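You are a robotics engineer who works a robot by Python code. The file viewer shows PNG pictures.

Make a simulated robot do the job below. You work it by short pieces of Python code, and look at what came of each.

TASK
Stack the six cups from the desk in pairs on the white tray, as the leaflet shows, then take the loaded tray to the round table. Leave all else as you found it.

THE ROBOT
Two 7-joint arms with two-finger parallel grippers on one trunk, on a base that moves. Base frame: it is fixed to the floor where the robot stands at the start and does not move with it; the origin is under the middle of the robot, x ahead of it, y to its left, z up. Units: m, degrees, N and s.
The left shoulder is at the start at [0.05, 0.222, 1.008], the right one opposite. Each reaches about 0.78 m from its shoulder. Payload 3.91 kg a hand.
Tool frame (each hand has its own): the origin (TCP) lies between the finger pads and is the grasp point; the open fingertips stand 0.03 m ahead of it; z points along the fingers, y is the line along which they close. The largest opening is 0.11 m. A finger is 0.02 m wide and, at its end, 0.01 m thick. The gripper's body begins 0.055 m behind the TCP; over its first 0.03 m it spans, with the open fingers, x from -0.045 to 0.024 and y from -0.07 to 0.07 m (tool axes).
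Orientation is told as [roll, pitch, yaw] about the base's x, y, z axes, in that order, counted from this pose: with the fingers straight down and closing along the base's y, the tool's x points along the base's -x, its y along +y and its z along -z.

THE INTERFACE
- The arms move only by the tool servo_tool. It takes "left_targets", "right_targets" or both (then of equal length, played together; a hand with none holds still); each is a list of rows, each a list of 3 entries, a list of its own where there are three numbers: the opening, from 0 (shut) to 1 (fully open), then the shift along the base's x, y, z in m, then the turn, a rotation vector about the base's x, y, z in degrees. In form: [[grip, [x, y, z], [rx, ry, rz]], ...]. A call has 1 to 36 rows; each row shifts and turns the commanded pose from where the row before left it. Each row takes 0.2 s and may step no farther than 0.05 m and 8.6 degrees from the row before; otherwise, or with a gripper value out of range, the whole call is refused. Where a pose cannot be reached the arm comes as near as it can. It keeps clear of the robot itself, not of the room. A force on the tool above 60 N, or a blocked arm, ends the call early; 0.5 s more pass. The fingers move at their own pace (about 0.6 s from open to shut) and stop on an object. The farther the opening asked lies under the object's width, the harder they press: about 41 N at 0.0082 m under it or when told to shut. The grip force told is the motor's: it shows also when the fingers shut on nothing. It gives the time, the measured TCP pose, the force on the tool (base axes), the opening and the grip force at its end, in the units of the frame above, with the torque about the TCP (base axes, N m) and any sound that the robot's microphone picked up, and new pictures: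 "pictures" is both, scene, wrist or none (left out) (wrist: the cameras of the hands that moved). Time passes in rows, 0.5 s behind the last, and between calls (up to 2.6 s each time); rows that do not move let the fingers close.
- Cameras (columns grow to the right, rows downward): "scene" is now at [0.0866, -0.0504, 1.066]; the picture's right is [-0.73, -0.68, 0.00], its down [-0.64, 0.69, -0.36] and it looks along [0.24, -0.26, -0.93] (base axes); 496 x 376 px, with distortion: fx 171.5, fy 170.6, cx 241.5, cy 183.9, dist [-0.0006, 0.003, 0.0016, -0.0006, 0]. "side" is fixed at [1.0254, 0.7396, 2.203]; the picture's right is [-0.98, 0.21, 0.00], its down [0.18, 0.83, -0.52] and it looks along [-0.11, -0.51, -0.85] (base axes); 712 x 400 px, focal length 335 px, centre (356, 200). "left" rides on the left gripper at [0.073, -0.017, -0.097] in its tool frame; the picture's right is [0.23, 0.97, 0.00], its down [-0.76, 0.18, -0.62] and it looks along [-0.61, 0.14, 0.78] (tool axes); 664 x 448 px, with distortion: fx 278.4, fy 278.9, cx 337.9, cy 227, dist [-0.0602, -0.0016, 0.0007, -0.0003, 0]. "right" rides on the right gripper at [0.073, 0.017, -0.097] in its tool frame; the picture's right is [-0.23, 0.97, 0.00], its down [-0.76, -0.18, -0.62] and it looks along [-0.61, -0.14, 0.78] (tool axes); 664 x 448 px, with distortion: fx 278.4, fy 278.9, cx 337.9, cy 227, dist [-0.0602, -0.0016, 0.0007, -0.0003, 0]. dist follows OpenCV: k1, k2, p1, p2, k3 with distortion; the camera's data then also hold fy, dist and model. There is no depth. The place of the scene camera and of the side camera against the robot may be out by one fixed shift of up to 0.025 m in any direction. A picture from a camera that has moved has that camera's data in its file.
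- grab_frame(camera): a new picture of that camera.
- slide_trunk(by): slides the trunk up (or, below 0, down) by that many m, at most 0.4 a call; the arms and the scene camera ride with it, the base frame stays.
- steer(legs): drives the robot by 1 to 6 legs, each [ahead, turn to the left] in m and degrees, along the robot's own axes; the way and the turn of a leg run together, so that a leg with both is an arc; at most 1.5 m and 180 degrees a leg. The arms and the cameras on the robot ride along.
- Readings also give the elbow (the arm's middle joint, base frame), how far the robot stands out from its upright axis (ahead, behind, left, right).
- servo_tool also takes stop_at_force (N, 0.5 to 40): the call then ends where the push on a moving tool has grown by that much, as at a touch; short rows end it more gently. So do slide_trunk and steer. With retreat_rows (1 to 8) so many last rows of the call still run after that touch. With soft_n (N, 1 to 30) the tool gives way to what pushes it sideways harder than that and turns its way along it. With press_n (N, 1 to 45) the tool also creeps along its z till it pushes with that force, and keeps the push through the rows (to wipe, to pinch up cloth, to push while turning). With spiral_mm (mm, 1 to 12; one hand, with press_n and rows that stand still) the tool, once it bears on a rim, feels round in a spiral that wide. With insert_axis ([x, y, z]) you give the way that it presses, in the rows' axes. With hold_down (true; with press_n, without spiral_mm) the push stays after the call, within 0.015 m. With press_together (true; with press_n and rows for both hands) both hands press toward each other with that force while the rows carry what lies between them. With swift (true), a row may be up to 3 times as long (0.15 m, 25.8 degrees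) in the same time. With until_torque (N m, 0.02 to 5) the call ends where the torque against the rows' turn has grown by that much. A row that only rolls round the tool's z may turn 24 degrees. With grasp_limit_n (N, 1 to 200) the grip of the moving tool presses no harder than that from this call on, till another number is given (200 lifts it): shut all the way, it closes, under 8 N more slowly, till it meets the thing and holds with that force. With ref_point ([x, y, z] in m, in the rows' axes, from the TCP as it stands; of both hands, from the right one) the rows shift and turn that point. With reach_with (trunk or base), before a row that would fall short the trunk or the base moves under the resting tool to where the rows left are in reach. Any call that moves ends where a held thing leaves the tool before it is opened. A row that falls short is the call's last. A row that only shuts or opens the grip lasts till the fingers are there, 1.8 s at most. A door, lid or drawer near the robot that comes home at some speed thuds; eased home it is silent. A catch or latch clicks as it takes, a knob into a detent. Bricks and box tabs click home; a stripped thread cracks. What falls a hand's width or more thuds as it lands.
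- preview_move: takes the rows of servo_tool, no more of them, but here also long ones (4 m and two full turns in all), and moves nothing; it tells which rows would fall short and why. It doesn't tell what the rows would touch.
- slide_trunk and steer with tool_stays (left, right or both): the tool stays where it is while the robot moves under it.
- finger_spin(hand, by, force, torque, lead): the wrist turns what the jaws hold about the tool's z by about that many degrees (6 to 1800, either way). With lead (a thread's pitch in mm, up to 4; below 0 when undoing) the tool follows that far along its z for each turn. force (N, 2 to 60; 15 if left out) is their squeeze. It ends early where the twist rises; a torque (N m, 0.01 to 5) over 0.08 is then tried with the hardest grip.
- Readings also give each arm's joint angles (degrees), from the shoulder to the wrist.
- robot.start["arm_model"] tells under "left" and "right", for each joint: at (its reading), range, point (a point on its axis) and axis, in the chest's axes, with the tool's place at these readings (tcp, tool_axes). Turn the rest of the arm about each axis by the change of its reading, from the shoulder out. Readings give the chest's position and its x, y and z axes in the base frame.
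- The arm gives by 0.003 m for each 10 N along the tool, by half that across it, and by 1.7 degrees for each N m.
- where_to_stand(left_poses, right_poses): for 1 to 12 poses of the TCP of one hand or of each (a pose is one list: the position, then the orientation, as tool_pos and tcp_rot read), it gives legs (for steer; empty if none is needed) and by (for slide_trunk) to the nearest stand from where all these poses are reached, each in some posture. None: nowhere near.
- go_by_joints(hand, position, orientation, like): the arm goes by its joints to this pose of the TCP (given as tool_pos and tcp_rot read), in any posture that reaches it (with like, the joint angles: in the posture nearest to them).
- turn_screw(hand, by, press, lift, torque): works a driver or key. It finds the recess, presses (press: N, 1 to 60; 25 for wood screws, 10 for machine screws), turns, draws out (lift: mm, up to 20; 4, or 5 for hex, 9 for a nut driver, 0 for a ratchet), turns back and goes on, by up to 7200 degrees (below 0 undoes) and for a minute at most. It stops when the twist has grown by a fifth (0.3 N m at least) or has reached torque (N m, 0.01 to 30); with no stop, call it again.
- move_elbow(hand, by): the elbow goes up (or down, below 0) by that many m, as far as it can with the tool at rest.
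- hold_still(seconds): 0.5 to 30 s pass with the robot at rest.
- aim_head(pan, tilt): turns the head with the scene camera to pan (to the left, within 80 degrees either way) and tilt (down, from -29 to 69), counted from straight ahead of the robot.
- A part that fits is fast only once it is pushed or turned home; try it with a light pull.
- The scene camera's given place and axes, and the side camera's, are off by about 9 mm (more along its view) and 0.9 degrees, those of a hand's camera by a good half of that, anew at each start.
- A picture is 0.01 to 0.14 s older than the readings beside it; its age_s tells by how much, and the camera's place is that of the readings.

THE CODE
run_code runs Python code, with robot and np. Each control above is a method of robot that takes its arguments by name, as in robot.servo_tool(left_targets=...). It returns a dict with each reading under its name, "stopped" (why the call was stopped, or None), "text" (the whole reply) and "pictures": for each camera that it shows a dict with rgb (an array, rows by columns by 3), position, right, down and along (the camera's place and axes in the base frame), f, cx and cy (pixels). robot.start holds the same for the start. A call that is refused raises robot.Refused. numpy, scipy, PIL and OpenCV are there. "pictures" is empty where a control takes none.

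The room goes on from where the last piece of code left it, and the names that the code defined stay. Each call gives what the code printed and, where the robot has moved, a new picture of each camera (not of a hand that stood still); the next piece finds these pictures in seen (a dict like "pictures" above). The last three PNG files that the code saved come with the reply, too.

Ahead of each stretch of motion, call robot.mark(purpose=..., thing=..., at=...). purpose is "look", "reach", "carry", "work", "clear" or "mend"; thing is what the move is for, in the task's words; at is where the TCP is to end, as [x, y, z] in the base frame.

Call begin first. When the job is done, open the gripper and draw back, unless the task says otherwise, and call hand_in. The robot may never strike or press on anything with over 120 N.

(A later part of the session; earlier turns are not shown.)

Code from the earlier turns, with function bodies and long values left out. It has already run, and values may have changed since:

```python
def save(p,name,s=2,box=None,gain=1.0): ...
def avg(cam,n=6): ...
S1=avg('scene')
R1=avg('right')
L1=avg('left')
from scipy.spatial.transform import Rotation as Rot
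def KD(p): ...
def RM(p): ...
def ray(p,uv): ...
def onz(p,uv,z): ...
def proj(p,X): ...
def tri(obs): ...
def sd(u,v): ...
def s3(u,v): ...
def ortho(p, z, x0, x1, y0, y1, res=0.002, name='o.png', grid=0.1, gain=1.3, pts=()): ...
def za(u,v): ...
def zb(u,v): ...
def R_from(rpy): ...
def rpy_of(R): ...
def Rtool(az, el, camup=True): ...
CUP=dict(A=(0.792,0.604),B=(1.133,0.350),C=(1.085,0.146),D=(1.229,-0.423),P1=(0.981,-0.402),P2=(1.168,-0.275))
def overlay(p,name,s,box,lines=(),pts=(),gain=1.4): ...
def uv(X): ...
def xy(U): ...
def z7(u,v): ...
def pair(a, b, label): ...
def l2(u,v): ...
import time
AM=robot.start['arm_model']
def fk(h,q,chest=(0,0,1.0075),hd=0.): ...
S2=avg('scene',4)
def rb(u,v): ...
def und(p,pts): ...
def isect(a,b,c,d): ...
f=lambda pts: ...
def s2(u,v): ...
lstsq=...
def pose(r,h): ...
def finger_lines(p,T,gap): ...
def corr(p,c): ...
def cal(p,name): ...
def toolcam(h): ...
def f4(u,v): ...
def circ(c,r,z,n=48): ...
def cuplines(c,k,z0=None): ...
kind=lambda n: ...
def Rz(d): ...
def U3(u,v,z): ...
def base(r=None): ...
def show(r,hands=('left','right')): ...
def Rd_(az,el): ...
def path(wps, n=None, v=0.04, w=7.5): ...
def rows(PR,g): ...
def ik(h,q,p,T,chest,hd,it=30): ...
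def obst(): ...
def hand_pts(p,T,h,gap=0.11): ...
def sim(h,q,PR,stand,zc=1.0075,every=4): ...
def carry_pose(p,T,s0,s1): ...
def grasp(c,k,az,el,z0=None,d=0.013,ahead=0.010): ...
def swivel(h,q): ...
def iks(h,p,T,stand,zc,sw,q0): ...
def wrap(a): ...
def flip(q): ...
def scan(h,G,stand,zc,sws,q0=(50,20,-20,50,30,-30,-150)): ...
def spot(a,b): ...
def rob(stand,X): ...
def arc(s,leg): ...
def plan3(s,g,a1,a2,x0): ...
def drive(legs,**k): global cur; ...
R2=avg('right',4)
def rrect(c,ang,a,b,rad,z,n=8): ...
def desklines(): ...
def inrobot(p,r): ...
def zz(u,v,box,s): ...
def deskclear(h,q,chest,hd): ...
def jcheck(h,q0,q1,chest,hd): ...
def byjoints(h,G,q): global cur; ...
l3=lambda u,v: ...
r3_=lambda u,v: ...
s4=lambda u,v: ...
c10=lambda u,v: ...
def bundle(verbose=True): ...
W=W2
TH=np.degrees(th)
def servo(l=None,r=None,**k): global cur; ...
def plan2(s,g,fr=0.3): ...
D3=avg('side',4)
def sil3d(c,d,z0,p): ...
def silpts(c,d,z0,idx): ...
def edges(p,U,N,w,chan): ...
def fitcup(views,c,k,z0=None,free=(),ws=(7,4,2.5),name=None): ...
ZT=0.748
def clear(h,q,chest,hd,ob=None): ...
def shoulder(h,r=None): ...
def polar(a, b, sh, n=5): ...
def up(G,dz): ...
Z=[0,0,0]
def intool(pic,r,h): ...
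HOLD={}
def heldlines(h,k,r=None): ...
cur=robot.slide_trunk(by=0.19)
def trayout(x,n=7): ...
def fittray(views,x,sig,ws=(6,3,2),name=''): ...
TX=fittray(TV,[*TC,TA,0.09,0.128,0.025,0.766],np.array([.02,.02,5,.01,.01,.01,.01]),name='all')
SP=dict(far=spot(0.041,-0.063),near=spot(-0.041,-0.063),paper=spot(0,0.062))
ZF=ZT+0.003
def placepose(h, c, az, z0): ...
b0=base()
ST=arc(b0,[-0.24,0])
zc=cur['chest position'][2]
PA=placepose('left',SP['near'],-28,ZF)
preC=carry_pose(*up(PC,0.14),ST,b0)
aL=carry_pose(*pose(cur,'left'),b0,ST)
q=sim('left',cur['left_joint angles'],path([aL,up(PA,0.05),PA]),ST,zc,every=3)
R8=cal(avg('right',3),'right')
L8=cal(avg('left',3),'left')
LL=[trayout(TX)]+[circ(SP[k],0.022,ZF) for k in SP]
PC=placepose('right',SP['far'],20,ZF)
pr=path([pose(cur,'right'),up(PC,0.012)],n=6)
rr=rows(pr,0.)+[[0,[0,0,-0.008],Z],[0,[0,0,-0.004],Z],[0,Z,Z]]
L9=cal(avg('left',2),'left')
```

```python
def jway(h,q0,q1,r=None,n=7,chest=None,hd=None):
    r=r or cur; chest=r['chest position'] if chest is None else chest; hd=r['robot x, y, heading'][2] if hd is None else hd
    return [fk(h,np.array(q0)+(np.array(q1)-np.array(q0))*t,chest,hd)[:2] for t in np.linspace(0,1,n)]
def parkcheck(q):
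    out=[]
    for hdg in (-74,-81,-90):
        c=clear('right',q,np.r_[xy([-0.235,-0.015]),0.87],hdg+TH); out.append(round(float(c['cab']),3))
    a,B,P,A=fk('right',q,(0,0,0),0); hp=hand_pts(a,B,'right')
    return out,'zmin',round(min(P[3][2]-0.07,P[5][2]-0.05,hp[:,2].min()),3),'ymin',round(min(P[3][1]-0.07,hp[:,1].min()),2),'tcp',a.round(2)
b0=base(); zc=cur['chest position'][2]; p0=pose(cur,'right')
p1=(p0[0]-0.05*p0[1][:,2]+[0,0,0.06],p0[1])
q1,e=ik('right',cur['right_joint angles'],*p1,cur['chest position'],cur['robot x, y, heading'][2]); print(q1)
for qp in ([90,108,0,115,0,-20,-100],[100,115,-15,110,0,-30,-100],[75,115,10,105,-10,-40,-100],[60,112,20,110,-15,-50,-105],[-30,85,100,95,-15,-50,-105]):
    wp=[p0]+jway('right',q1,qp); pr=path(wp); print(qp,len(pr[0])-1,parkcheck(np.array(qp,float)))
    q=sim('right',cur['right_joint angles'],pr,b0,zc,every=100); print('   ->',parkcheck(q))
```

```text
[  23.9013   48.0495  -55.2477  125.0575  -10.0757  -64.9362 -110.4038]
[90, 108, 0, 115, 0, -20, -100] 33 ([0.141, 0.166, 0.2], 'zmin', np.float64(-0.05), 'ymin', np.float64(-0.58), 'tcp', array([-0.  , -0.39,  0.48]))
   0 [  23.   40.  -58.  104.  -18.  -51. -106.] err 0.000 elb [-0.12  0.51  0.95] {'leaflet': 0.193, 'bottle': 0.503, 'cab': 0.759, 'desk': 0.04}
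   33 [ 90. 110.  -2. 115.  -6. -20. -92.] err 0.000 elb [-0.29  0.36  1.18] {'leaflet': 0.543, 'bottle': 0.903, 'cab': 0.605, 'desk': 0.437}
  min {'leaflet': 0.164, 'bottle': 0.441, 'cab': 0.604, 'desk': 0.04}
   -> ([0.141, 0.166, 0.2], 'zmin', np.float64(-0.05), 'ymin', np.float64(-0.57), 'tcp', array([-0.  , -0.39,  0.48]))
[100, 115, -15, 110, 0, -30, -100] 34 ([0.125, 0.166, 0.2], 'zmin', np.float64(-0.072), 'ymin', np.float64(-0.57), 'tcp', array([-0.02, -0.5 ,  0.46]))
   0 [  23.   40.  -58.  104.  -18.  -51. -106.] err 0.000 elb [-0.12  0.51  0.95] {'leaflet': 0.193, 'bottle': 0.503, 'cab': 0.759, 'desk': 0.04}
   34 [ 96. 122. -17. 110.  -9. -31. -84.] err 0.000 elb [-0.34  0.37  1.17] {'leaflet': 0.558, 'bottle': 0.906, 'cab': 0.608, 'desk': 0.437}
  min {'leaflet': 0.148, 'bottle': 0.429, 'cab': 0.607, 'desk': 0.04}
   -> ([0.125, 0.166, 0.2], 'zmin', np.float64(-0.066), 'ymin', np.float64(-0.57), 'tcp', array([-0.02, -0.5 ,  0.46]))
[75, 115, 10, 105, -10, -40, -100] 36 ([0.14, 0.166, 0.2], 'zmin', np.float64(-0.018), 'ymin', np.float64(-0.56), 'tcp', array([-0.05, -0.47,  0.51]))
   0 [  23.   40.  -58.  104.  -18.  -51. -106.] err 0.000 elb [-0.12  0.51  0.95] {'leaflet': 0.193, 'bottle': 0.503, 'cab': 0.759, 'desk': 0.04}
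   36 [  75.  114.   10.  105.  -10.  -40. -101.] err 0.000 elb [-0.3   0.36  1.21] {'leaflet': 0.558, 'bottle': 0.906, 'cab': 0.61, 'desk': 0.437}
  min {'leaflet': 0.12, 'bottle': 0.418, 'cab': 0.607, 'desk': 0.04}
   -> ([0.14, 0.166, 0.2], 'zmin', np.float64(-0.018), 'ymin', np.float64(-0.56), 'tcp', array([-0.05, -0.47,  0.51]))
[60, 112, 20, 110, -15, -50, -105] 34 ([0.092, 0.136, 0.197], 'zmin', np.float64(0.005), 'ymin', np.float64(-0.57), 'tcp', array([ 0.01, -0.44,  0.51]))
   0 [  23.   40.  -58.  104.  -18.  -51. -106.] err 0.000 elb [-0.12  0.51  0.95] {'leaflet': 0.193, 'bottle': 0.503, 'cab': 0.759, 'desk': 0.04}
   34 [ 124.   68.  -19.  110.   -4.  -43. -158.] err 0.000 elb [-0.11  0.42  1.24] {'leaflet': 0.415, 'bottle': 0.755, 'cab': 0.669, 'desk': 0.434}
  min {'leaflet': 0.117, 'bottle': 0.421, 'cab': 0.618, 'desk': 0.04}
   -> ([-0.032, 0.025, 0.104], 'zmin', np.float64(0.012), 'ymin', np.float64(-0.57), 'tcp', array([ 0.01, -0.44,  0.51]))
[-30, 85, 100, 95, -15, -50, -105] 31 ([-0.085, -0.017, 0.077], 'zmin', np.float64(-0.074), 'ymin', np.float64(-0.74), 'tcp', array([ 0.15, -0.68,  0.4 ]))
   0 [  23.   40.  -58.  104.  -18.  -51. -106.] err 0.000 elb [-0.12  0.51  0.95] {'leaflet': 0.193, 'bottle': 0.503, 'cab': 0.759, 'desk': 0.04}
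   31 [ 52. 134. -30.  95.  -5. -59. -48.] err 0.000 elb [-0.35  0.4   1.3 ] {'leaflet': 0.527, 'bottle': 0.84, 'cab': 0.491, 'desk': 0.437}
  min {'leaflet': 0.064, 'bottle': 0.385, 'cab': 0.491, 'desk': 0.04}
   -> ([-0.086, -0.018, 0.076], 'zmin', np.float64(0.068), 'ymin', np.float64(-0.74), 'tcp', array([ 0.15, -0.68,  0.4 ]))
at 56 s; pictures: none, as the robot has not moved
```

```python
qp=np.array([80,112,-3,112,0,-22,-98.]); wp=[p0]+jway('right',q1,qp); pr=path(wp,v=0.044,w=8.0); print(len(pr[0])-1)
q=sim('right',cur['right_joint angles'],pr,b0,zc,every=100); print(parkcheck(q))
rr=[[0.88,Z,Z]]+rows(pr,0.88)
t=robot.preview_move(right_targets=rr)['text']; print(t)
if t.startswith('every'):
    robot.mark(purpose="clear",thing="plastic cup on the white tray",at=wp[-1][0].round(3).tolist())
    servo(None,rr); print(parkcheck(np.array(cur['right_joint angles'])))
    L10=cal(avg('left',3),'left'); S10=cal(avg('scene',3),'scene')
    overlay(L10,'b.png',4,(380,180,664,400),[trayout(TX),circ(SP['far'],0.022,ZF),circ(SP['far'],0.0357,ZF+0.083)])
```

```text
29
   0 [  23.   40.  -58.  104.  -18.  -51. -106.] err 0.000 elb [-0.12  0.51  0.95] {'leaflet': 0.193, 'bottle': 0.503, 'cab': 0.759, 'desk': 0.04}
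   29 [ 80. 114.  -5. 112.  -5. -22. -91.] err 0.000 elb [-0.3   0.36  1.2 ] {'leaflet': 0.558, 'bottle': 0.906, 'cab': 0.608, 'desk': 0.437}
  min {'leaflet': 0.143, 'bottle': 0.427, 'cab': 0.606, 'desk': 0.04}
([0.062, 0.103, 0.161], 'zmin', np.float64(-0.029), 'ymin', np.float64(-0.56), 'tcp', array([ 0.08, -0.43,  0.49]))
every row is in reach
t 62.8 stopped None base(desk) [-0.3798  0.852  16.657 ] chest z 1.1628 out [0.656, 0.293, 0.391, 0.563]
  right xyz [ 0.2448 -0.1012  1.6493] uv [-0.1807  0.4687] az,el [ 11.6 -76.8] ytilt 5.6 gap 0.0974 grip 0.1 F [-0.3, 0.5, -0.1]
     q [80.2, 114.3, -4.2, 112.0, -2.1, -21.7, -94.2] elbow uvz [-0.2979  0.3606  1.2029]
  ** right joints allow a turn about the tool's z of [320.0, -140.0]
  ** stops so far 2
([0.065, 0.107, 0.165], 'zmin', np.float64(-0.03), 'ymin', np.float64(-0.56), 'tcp', array([ 0.08, -0.42,  0.49]))
at 63 s; pictures: scene, right, side, b.png
```

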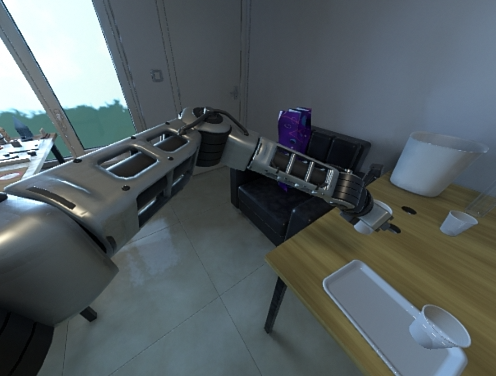

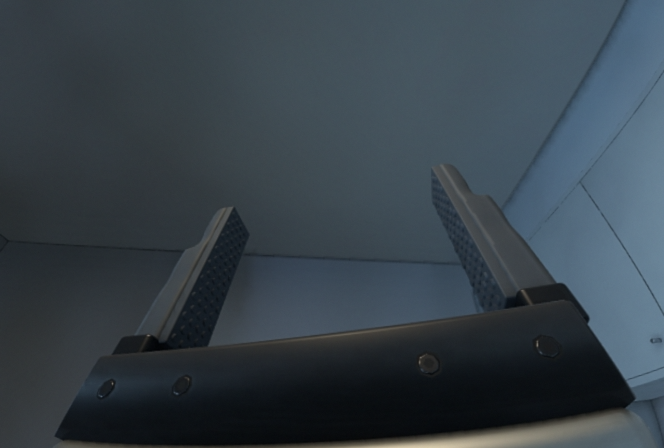

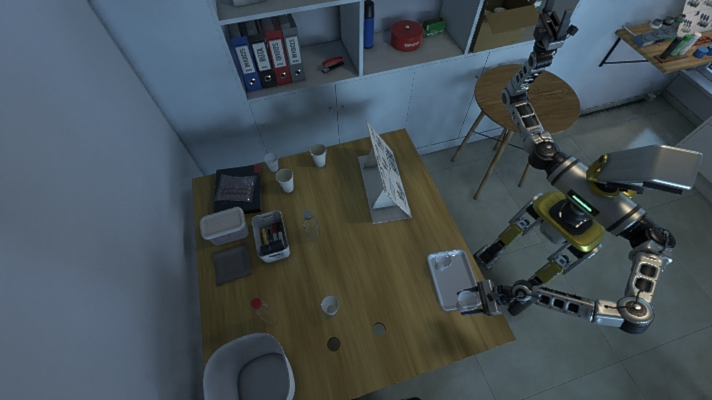

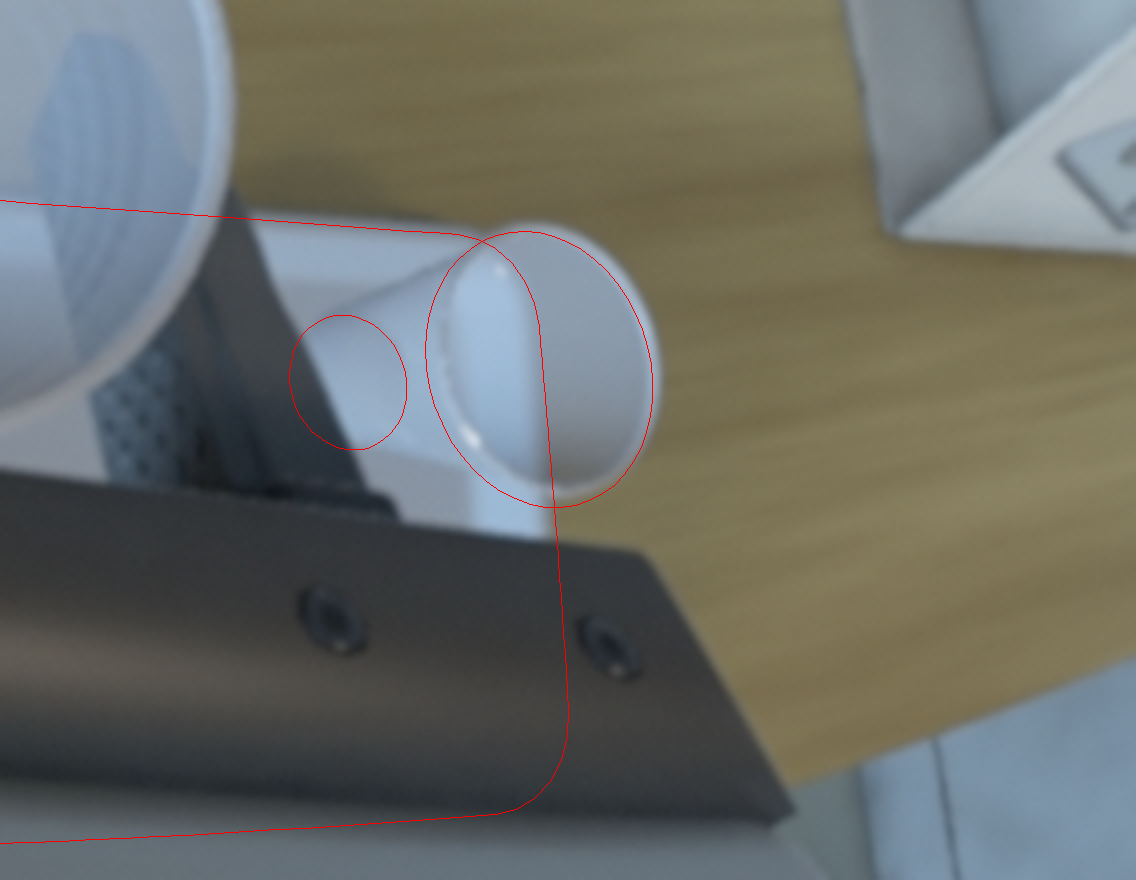

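```python
PA=placepose('left',SP['near']+[0.001,-0.001],-28,ZF-0.0005)
a=pose(cur,'left'); m=up(PA,0.075); m=(m[0]+U3(-0.004,0.025,0)-U3(0,0,0),m[1])
pl=path([a,m,up(PA,0.012)]); rl=rows(pl,0.)+[[0,[0,0,-0.008],Z],[0,[0,0,-0.004],Z],[0,Z,Z]]
print(robot.preview_move(left_targets=rl)['text'])
robot.mark(purpose="carry",thing="second plastic cup to the white tray",at=PA[0].round(3).tolist())
servo(rl); print(PA[0])
L11=cal(avg('left',3),'left')
overlay(L11,'b.png',2.5,(100,0,664,400),[trayout(TX)]+cuplines(SP['far'],'pl',ZF)+cuplines(SP['near'],'pl',ZF))
```

```text
every row is in reach
t 65.7 stopped None base(desk) [-0.3798  0.852  16.657 ] chest z 1.1628 out [0.486, 0.293, 0.296, 0.563]
  left xyz [0.4647 0.3033 0.8079] uv [0.0766 0.8505] az,el [-28.6  37.9] ytilt 0.4 gap 0.0605 grip 3.9 F [0.5, 0.9, 3.9]
     q [67.8, 5.9, -111.6, 89.0, 8.5, -42.7, -96.9] elbow uvz [-0.1396  1.1704  1.0453]
  ** left joints allow a turn about the tool's z of [130.0, -170.0]
  ** stops so far 2
[0.4654 0.3037 0.8086]
at 66 s; pictures: scene, left, side, b.png
```

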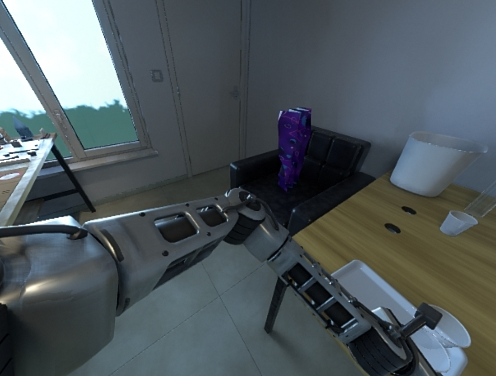

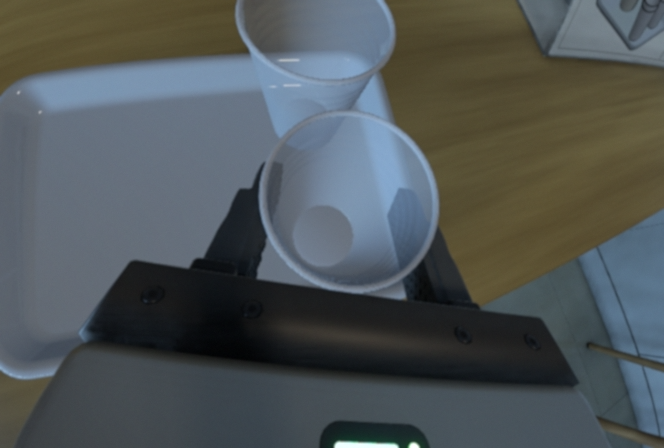

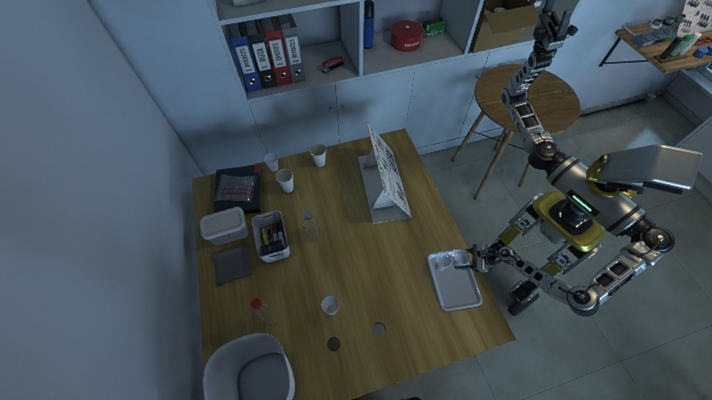

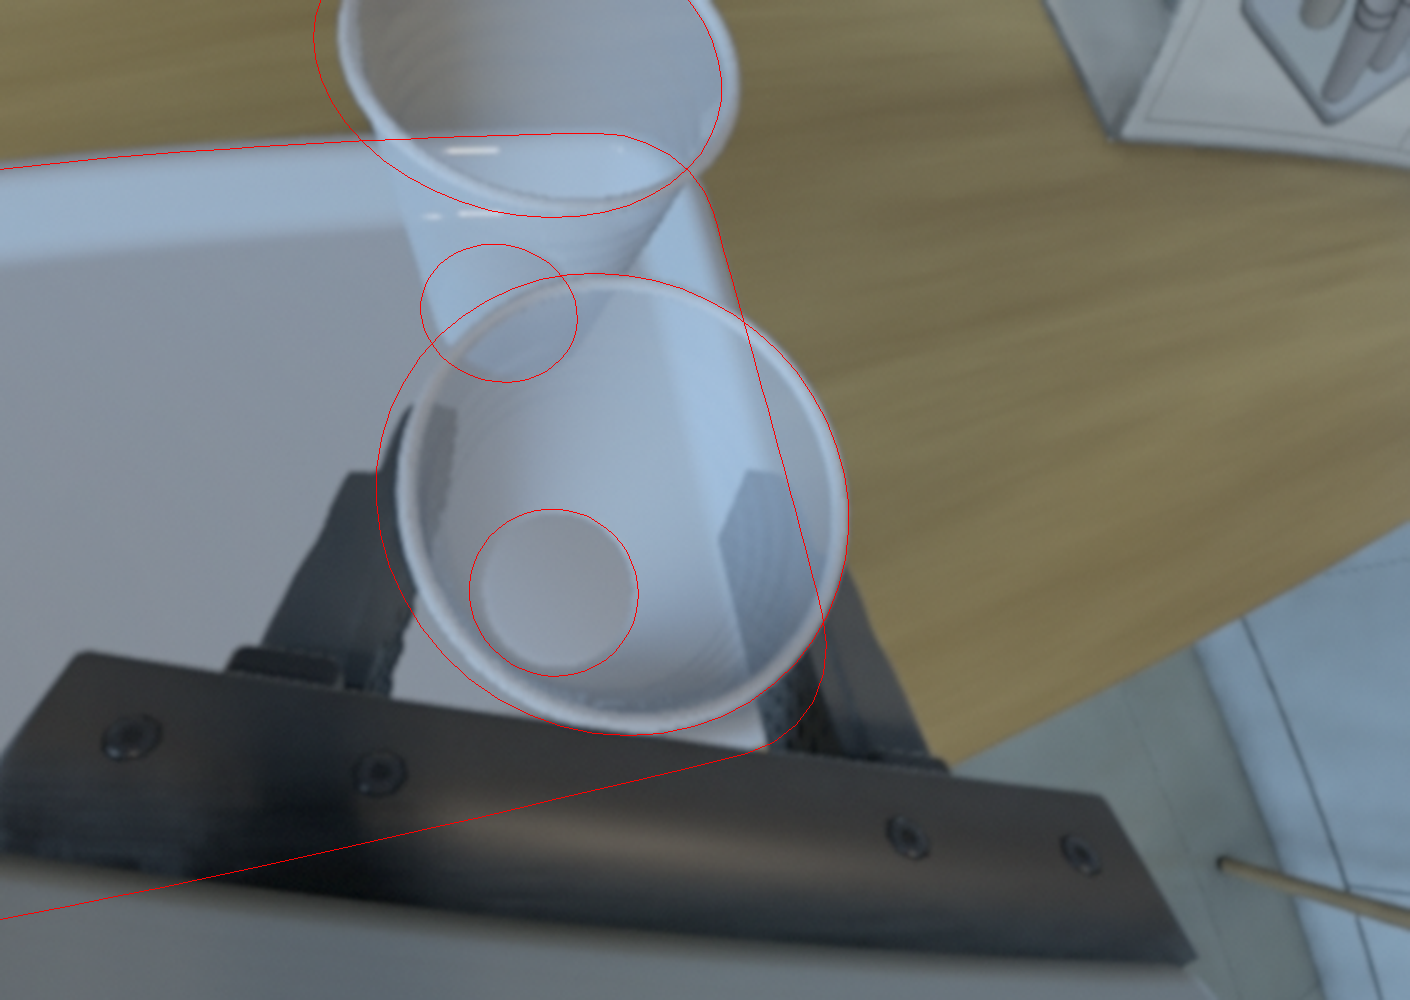

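```python
D4=avg('side',6); D4c=cal(D4,'side')
save(D4,'a.png',10,(400,110,550,210),1.6)
save(R2,'b.png',5,(130,60,400,230),2.0)
save(R1,'c.png',4,(150,30,520,200),2.0)
```

```text
at 66 s; pictures: a.png, b.png, c.png
```

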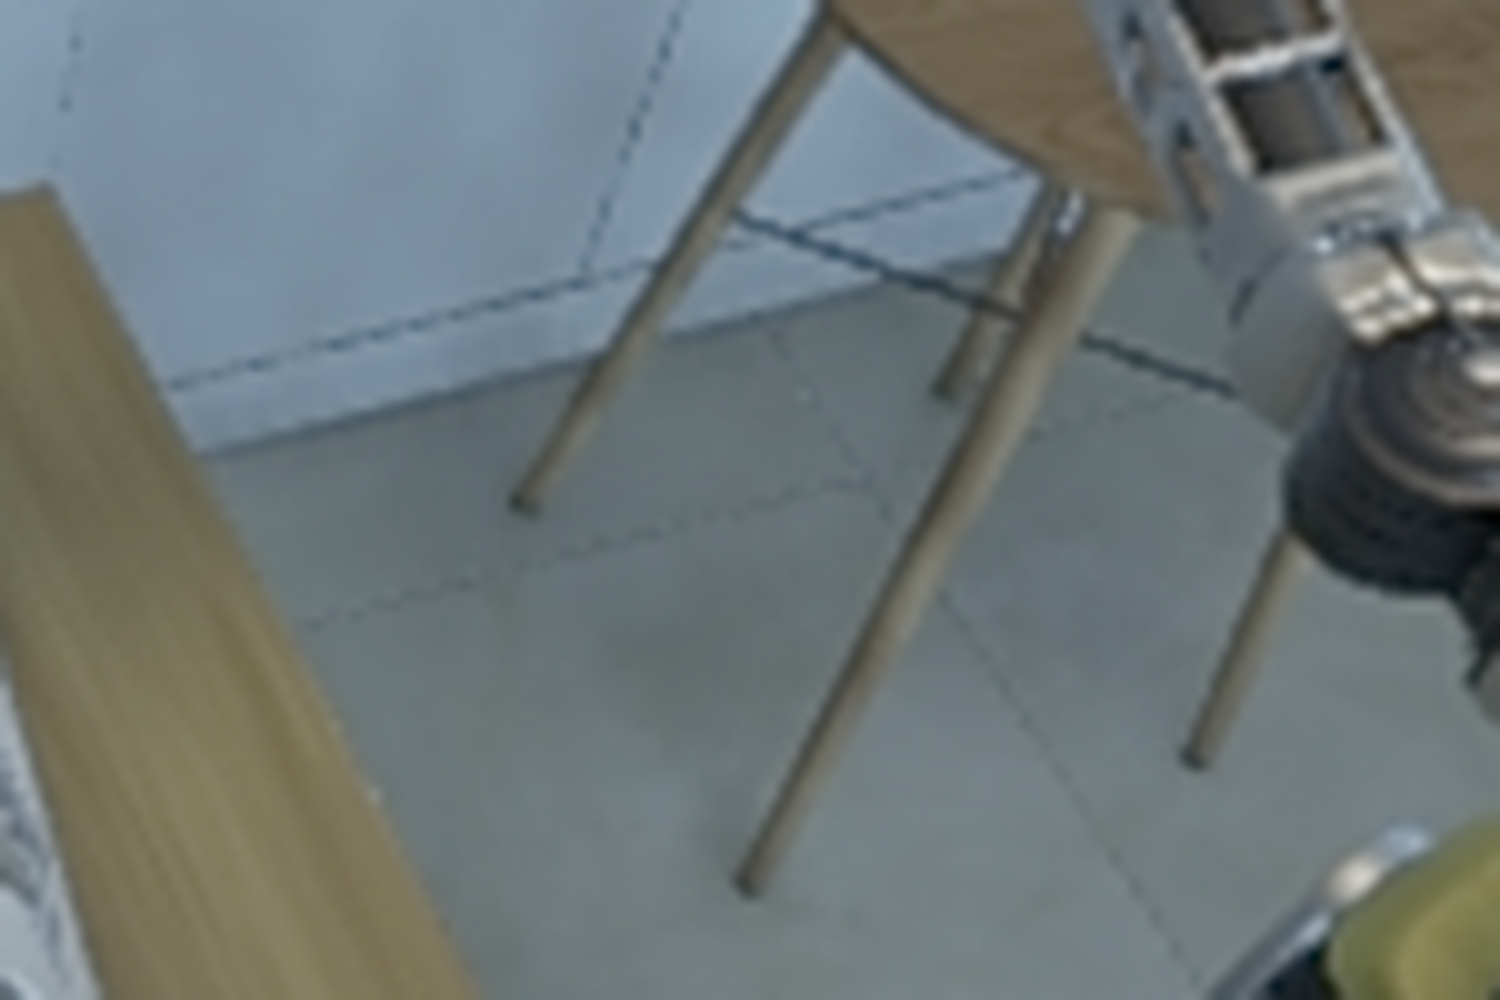

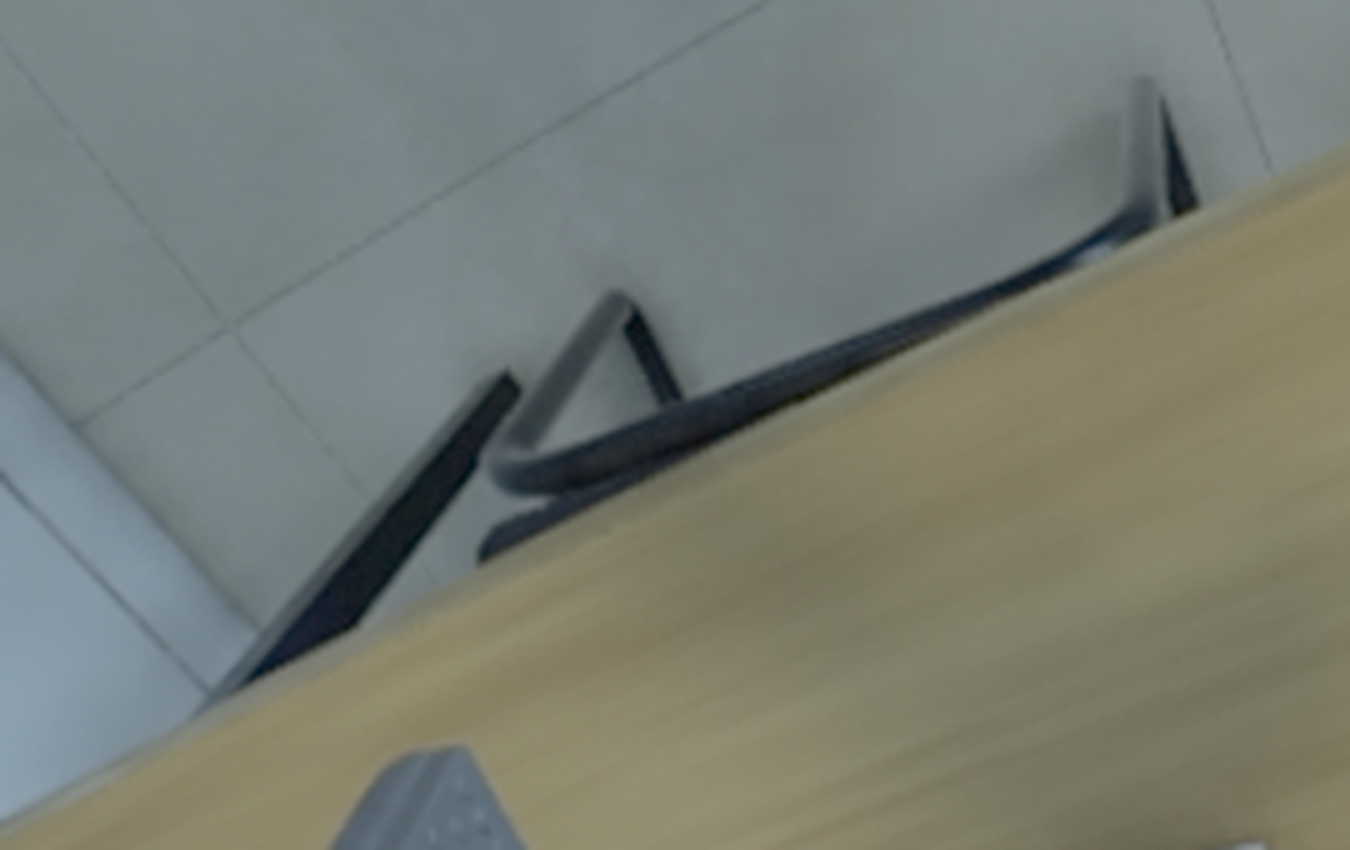

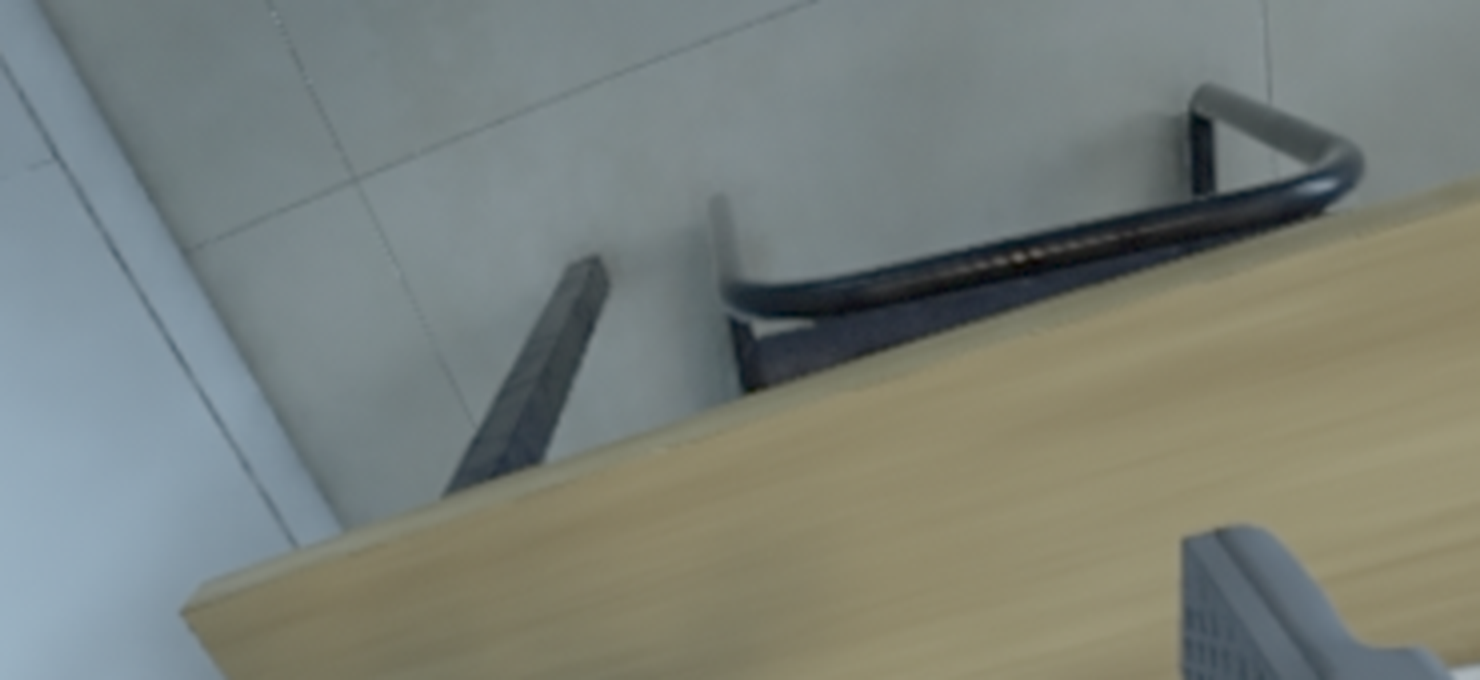

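```python
R1c=cal(R1,'right'); R2c=cal(R2,'right'); L1c=cal(L1,'left'); S1c=cal(S1,'scene'); S2c=cal(S2,'scene')
a10=lambda u,v:zz(u,v,(400,110),10); b5=lambda u,v:zz(u,v,(130,60),5); c4=lambda u,v:zz(u,v,(150,30),4)
print('table feet',uv(onz(D4c,[a10(525,505),a10(945,390),a10(750,885),a10(1195,760)],0.005)))
print('foot by left cam',uv(onz(L11,zz(1222,863,(100,0),2.5),0.005)))
print('cab',uv(onz(D4c,[a10(200,458),a10(880,290)],0)),uv(onz(R1c,[c4(190,250),c4(60,35),c4(340,520)],0)),uv(onz(R2c,[b5(78,430),b5(250,625)],0)))
print('leg R1',uv(onz(R1c,[c4(572,266),c4(598,254),c4(611,286)],0)),'R2',uv(onz(R2c,[b5(489,378),b5(508,368),b5(522,392)],0)))
for n,o in (('stool R',[(R1c,c4(720,203)),(R2c,b5(619,299)),(L1c,l2(195,98)),(S1c,s3(877,1080))]),('stool L',[(R1c,c4(1204,96)),(R2c,b5(1145,86)),(L1c,l2(456,149))])):
    X,e=tri(o); print(n,uv(X),X[2],e)
X,e=tri([(R1c,c4(735,292)),(R2c,b5(497,465)),(S1c,zz(908,640,(170,230),7))]); print('stool bend R',uv(X),X[2],e)
X,e=tri([(R1c,c4(1348,160)),(R2c,b5(1143,205)),(S1c,zz(222,810,(170,230),7))]); print('stool bend L',uv(X),X[2],e)
pts=[zz(*a,(440,50),7) for a in [(243,295),(262,370),(330,458),(440,535),(560,578),(700,592),(850,572),(950,500),(982,400),(930,285),(800,170),(650,112),(500,98),(370,130),(275,205)]]
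for z in (0.74,0.76,0.78):
    X=onz(cal(D3,'side'),pts,z)[:,:2]; s=lstsq(np.c_[2*X,np.ones(len(X))],(X**2).sum(1),rcond=None)[0]; print(z,uv(s[:2]),np.sqrt(s[2]+s[0]**2+s[1]**2))
print({n:uv(c) for n,c in CUP.items()},[np.r_[uv(W[k]),W[k][2]] for k in ('lBR','lTR')])
```

```text
table feet [[-0.5824 -0.1862]
 [-0.9737 -0.1922]
 [-0.5844  0.2022]
 [-0.9711  0.2022]]
foot by left cam [-0.5764 -0.1716]
cab [[-0.3487 -0.3161]
 [-0.9803 -0.3121]] [[-0.0743 -0.3081]
 [-0.2684 -0.3139]
 [ 0.2169 -0.3161]] [[-0.0741 -0.3143]
 [ 0.1386 -0.3196]]
leg R1 [[0.0608 0.0289]
 [0.0589 0.0563]
 [0.0895 0.0567]] R2 [[0.0559 0.0368]
 [0.0564 0.0564]
 [0.0779 0.0539]]
stool R [0.0493 0.1846] 0.03625577122400156 [0.0026, 0.0031, 0.0016, 0.0028]
stool L [0.0944 0.6069] 0.021079382160229563 [0.0013, 0.0036, 0.0023]
stool bend R [0.0464 0.2055] 0.37300498418779743 [0.0028, 0.003, 0.0051]
stool bend L [0.0853 0.5862] 0.3661835320142314 [0.002, 0.0079, 0.0073]
0.74 [-0.8208 -0.027 ] 0.3185677657709069
0.76 [-0.8002 -0.0095] 0.3141642637872223
0.78 [-0.7795  0.008 ] 0.3097607618035367
{'A': array([0.4357, 1.1141]), 'B': array([0.7476, 0.8365]), 'C': array([0.6847, 0.6411]), 'D': array([0.7808, 0.0595]), 'P1': array([0.537 , 0.0994]), 'P2': array([0.7332, 0.2087])} [array([0.1343, 0.1468, 0.7515]), array([0.2827, 0.13  , 1.0115])]
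at 66 s; pictures: none, as the robot has not moved
```

```python
def ask(hand,G):
    q=robot.where_to_stand(**{hand+'_poses':[[float(x) for x in np.r_[G[0],rpy_of(G[1])]]]})
    if q.get('legs') is None or q['legs']=='None': return None
    s=base()
    for l in q['legs']: s=arc(s,l)
    return s,q['by']
LOW={'legL':(0.059,1.142),'legR':(0.058,0.043),'stR':(0.035,0.19),'stL':(0.083,0.607),'tf':(-0.575,0.205)}
def dists(s): 
    d={k:round(float(np.hypot(*(s[:2]-v))),3) for k,v in LOW.items()}; k=min(d,key=d.get); return k,d[k],'cab',round(s[1]+0.316,3)
t0=time.time()
for u,v in [(0.5,0.9),(0.6,0.9),(0.65,0.85),(0.7,0.85),(0.74,0.85),(0.78,0.85),(0.82,0.85),(0.6,0.4),(0.65,0.4),(0.7,0.4),(0.6,0.1),(0.65,0.1),(0.7,0.1),(0.75,0.06),(0.78,0.06)]:
    for hand in ('left','right'):
        a=ask(hand,(U3(u,v,1.05),Rd_(0,5)))
        print(u,v,hand,a and (a[0].round(3),a[1],dists(a[0])))
for u,v in [(-0.25,-0.5),(-0.25,-0.65),(-0.25,-0.75),(-0.25,-0.85),(-0.25,-0.95)]:
    for hand in ('left','right'):
        a=ask(hand,(U3(u,v,1.1),Rd_(-90,5)))
        print(u,v,hand,a and (a[0].round(3),a[1],dists(a[0])))
print(time.time()-t0)
```

```text
0.5 0.9 left (array([ -0.215,   0.823, -13.343]), 0.0, ('stL', 0.368, 'cab', np.float64(1.139)))
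0.5 0.9 right (array([-0.258,  0.967, 16.657]), -0.1, ('legL', 0.362, 'cab', np.float64(1.283)))
0.6 0.9 left (array([ -0.215,   0.823, -43.343]), -0.1, ('stL', 0.368, 'cab', np.float64(1.139)))
0.6 0.9 right (array([-0.236,  0.895, 46.657]), -0.1, ('legL', 0.385, 'cab', np.float64(1.211)))
0.65 0.85 left (array([ -0.215,   0.823, -73.343]), -0.1, ('stL', 0.368, 'cab', np.float64(1.139)))
0.65 0.85 right (array([-0.143,  0.845, 46.657]), -0.3, ('stL', 0.328, 'cab', np.float64(1.161)))
0.7 0.85 left (array([ -0.143,   0.845, -73.343]), -0.3, ('stL', 0.328, 'cab', np.float64(1.161)))
0.7 0.85 right (array([-0.143,  0.845, 76.657]), -0.3, ('stL', 0.328, 'cab', np.float64(1.161)))
0.74 0.85 left (array([ -0.143,   0.845, -73.343]), -0.3, ('stL', 0.328, 'cab', np.float64(1.161)))
0.74 0.85 right (array([-0.143,  0.845, 76.657]), -0.3, ('stL', 0.328, 'cab', np.float64(1.161)))
0.78 0.85 left (array([ -0.143,   0.845, -73.343]), -0.3, ('stL', 0.328, 'cab', np.float64(1.161)))
0.78 0.85 right (array([-0.143,  0.845, 76.657]), -0.3, ('stL', 0.328, 'cab', np.float64(1.161)))
0.82 0.85 left None
0.82 0.85 right None
0.6 0.4 left (array([ -0.272,   0.493, -73.343]), -0.1, ('stL', 0.373, 'cab', np.float64(0.809)))
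0.6 0.4 right (array([-0.244,  0.658, 46.657]), -0.1, ('stL', 0.33, 'cab', np.float64(0.974)))
0.65 0.4 left (array([ -0.272,   0.493, -73.343]), -0.1, ('stL', 0.373, 'cab', np.float64(0.809)))
0.65 0.4 right (array([-0.244,  0.658, 46.657]), -0.1, ('stL', 0.33, 'cab', np.float64(0.974)))
0.7 0.4 left None
0.7 0.4 right None
0.6 0.1 left (array([ -0.279,   0.256, -73.343]), -0.1, ('tf', 0.3, 'cab', np.float64(0.572)))
0.6 0.1 right (array([-0.279,  0.256, 46.657]), -0.1, ('tf', 0.3, 'cab', np.float64(0.572)))
0.65 0.1 left (array([ -0.279,   0.256, -73.343]), -0.1, ('tf', 0.3, 'cab', np.float64(0.572)))
0.65 0.1 right (array([-0.279,  0.256, 46.657]), -0.1, ('tf', 0.3, 'cab', np.float64(0.572)))
0.7 0.1 left None
0.7 0.1 right None
0.75 0.06 left None
0.75 0.06 right None
0.78 0.06 left None
0.78 0.06 right None
-0.25 -0.5 left (array([ -0.287,   0.019, -73.343]), 0.0, ('tf', 0.343, 'cab', np.float64(0.335)))
-0.25 -0.5 right (array([-0.301,  0.328, 16.657]), 0.0, ('tf', 0.3, 'cab', np.float64(0.644)))
-0.25 -0.65 left (array([ -0.287,   0.019, 106.657]), 0.0, ('tf', 0.343, 'cab', np.float64(0.335)))
-0.25 -0.65 right (array([-0.287,  0.019, 16.657]), 0.0, ('tf', 0.343, 'cab', np.float64(0.335)))
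-0.25 -0.75 left None
-0.25 -0.75 right (array([-0.287,  0.019, 16.657]), 0.0, ('tf', 0.343, 'cab', np.float64(0.335)))
-0.25 -0.85 left None
-0.25 -0.85 right (array([-0.287,  0.019,  1.657]), 0.0, ('tf', 0.343, 'cab', np.float64(0.335)))
-0.25 -0.95 left None
-0.25 -0.95 right (array([ -0.287,   0.019, -13.343]), 0.0, ('tf', 0.343, 'cab', np.float64(0.335)))
27.13370108604431
at 66 s; pictures: scene, side
```

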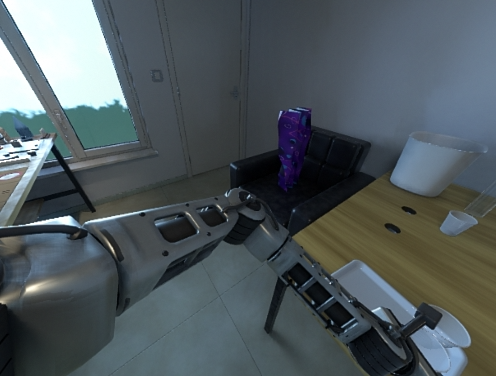

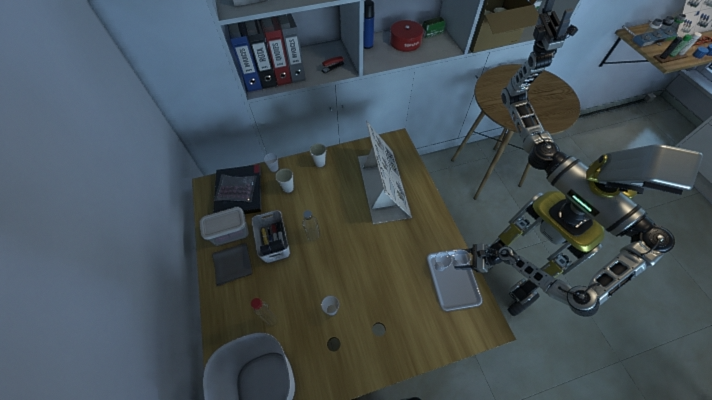

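```python
def simq(h,q,wps,stand,zc,label,ob=None):
    chest=np.r_[xy(stand[:2]),zc]; hd=stand[2]+TH; mn={}; em=0; PR=path(wps); rg=np.array(AM[h]['range']); mg=999; step=0
    for p,Rr in zip(*PR):
        q1,e=ik(h,q,p,Rr.as_matrix(),chest,hd); step=max(step,np.abs(q1-q).max()); q=q1; c=clear(h,q,chest,hd,ob); em=max(em,e); mg=min(mg,np.minimum(q-rg[:,0],rg[:,1]-q)[[0,1,2,4,5,6]].min())
        for k in c: mn[k]=min(mn.get(k,9),c[k])
    print(label.ljust(16),len(PR[0])-1,np.round(q),'sw %.0f err %.3f lim %.0f step %.0f'%(swivel(h,q),em,mg,step),{k:round(float(x),3) for k,x in mn.items()}); return q
def fkS(h,q,stand,zc): return fk(h,q,np.r_[xy(stand[:2]),zc],stand[2]+TH)[:2]
def shS(stand,zc,h='left'): return np.r_[xy(rob(stand,[0.05,0.222 if h=='left' else -0.222])[0]),zc]
def rideclear(q,stands,zcs,label):
    mn={}
    for s,z in zip(stands,zcs):
        c=clear('left',q,np.r_[xy(s[:2]),z],s[2]+TH)
        for k in c: mn[k]=min(mn.get(k,9),c[k])
    print(label.ljust(16),{k:round(float(x),3) for k,x in mn.items()})
SR=np.array([-0.236,-0.015,-81.3]); rail=lambda d:arc(SR,[-d,0]); ST2=rail(1.30); ZH=1.148; print(ST2)
def transit(stand,zc,az=92,el=15,yaw=14,dist=0.555,elev=9):
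    a=np.radians(az+stand[2]+TH); e=np.radians(elev); w=shS(stand,zc)+dist*np.array([np.cos(a)*np.cos(e),np.sin(a)*np.cos(e),np.sin(e)])
    T=Rd_(az+stand[2]+yaw,el); return w+0.19*T[:,2],T
b0=base(); zc=cur['chest position'][2]; p0=pose(cur,'left'); q=np.array(cur['left_joint angles'])
p1=(p0[0]-0.02*p0[1][:,2]+[0,0,0.07],p0[1]); p2=(U3(0.17,1.15,1.03),Rd_(15,25))
q=simq('left',q,[p0,p1,p2],b0,zc,'withdraw')
for sw in (25,12):
    qa,e=iks('left',*p2,b0,zc,sw,np.array((30,10,-10,100,0,-50,-150.))); print('elbow',qa.round(),fk('left',qa,cur['chest position'],b0[2]+TH)[2][3][2],fk('left',q,cur['chest position'],b0[2]+TH)[2][3][2])
    qt=simq('left',qa,polar(p2,transit(b0,zc),shS(b0,zc)),b0,zc,'to transit')
    rideclear(qt,[rail(d) for d in np.linspace(0,1.3,40)],[ZH]*40,'rail')
    G=grasp(CUP['P1'],'pa',28,20,d=0.03)
    q1_=simq('left',qt,[fkS('left',qt,SR,ZH),up(G,0.09),G],SR,ZH,'P1')
    q2_=simq('left',q1_,[G,up(G,0.09),transit(SR,ZH,el=20)],SR,ZH,'P1 up')
    rideclear(q2_,[rail(d) for d in np.linspace(0,1.3,40)],[ZH]*40,'rail')
    Gp=grasp(SP['paper'],'pa',-25,20,d=0.03)
    q3_=simq('left',q2_,polar(fkS('left',q2_,ST2,ZH),up(Gp,0.13),shS(ST2,ZH))+[Gp],ST2,ZH,'P1 place')
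    q4_=simq('left',q3_,[Gp]+polar(up(Gp,0.13),transit(ST2,ZH),shS(ST2,ZH)),ST2,ZH,'transit')
```

```text
[ -0.4326   1.27   -81.3   ]
withdraw         15 [ 89.  36. -99. 101.  21. -62. -93.] sw 95 err 0.000 lim 30 step 6 {'leaflet': 0.248, 'bottle': 0.628, 'cab': 1.095, 'desk': 0.031}
elbow [  39.   11.  -27.  101.   -2.  -72. -151.] 0.9441334257156947 1.155674933937372
to transit       33 [  11.   77.   91.   46.  -25.  -48. -170.] sw -12 err 0.000 lim 2 step 7 {'leaflet': 0.541, 'bottle': 0.721, 'cab': 1.344, 'desk': 0.232}
rail             {'leaflet': 0.018, 'bottle': 0.209, 'cab': 0.234, 'desk': 0.294}
P1               13 [  10.   15.   95.   86.  -34.  -32. -156.] sw -13 err 0.000 lim 0 step 13 {'leaflet': 0.079, 'bottle': 0.331, 'cab': 0.198, 'desk': 0.059}
P1 up            12 [   6.   77.   93.   46.  -22.  -53. -169.] sw -9 err 0.000 lim 0 step 13 {'leaflet': 0.078, 'bottle': 0.327, 'cab': 0.198, 'desk': 0.059}
rail             {'leaflet': 0.018, 'bottle': 0.195, 'cab': 0.234, 'desk': 0.293}
P1 place         22 [ -10.    7.   23.  109.  -38.  -49. -129.] sw 14 err 0.000 lim 3 step 8 {'leaflet': 0.343, 'bottle': 0.576, 'cab': 1.213, 'desk': 0.059}
transit          23 [   4.   77.   93.   46.  -23.  -48. -168.] sw -8 err 0.000 lim 4 step 7 {'leaflet': 0.343, 'bottle': 0.576, 'cab': 1.213, 'desk': 0.059}
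elbow [  35.    2.  -19.  101.   -7.  -71. -162.] 0.9289531378716901 1.155674933937372
to transit       33 [  18.   77.   88.   46.  -27.  -47. -172.] sw -16 err 0.001 lim 0 step 6 {'leaflet': 0.541, 'bottle': 0.721, 'cab': 1.344, 'desk': 0.222}
rail             {'leaflet': 0.02, 'bottle': 0.21, 'cab': 0.234, 'desk': 0.296}
P1               13 [  10.   15.   95.   86.  -34.  -32. -156.] sw -13 err 0.000 lim 0 step 13 {'leaflet': 0.08, 'bottle': 0.331, 'cab': 0.198, 'desk': 0.059}
P1 up            12 [   6.   77.   93.   46.  -22.  -53. -169.] sw -9 err 0.000 lim 0 step 13 {'leaflet': 0.078, 'bottle': 0.327, 'cab': 0.198, 'desk': 0.059}
rail             {'leaflet': 0.018, 'bottle': 0.195, 'cab': 0.234, 'desk': 0.293}
P1 place         22 [ -10.    7.   23.  109.  -38.  -48. -129.] sw 14 err 0.000 lim 3 step 8 {'leaflet': 0.343, 'bottle': 0.576, 'cab': 1.213, 'desk': 0.059}
transit          23 [   4.   77.   93.   46.  -23.  -48. -168.] sw -8 err 0.000 lim 4 step 7 {'leaflet': 0.343, 'bottle': 0.576, 'cab': 1.213, 'desk': 0.059}
at 66 s; pictures: none, as the robot has not moved
```

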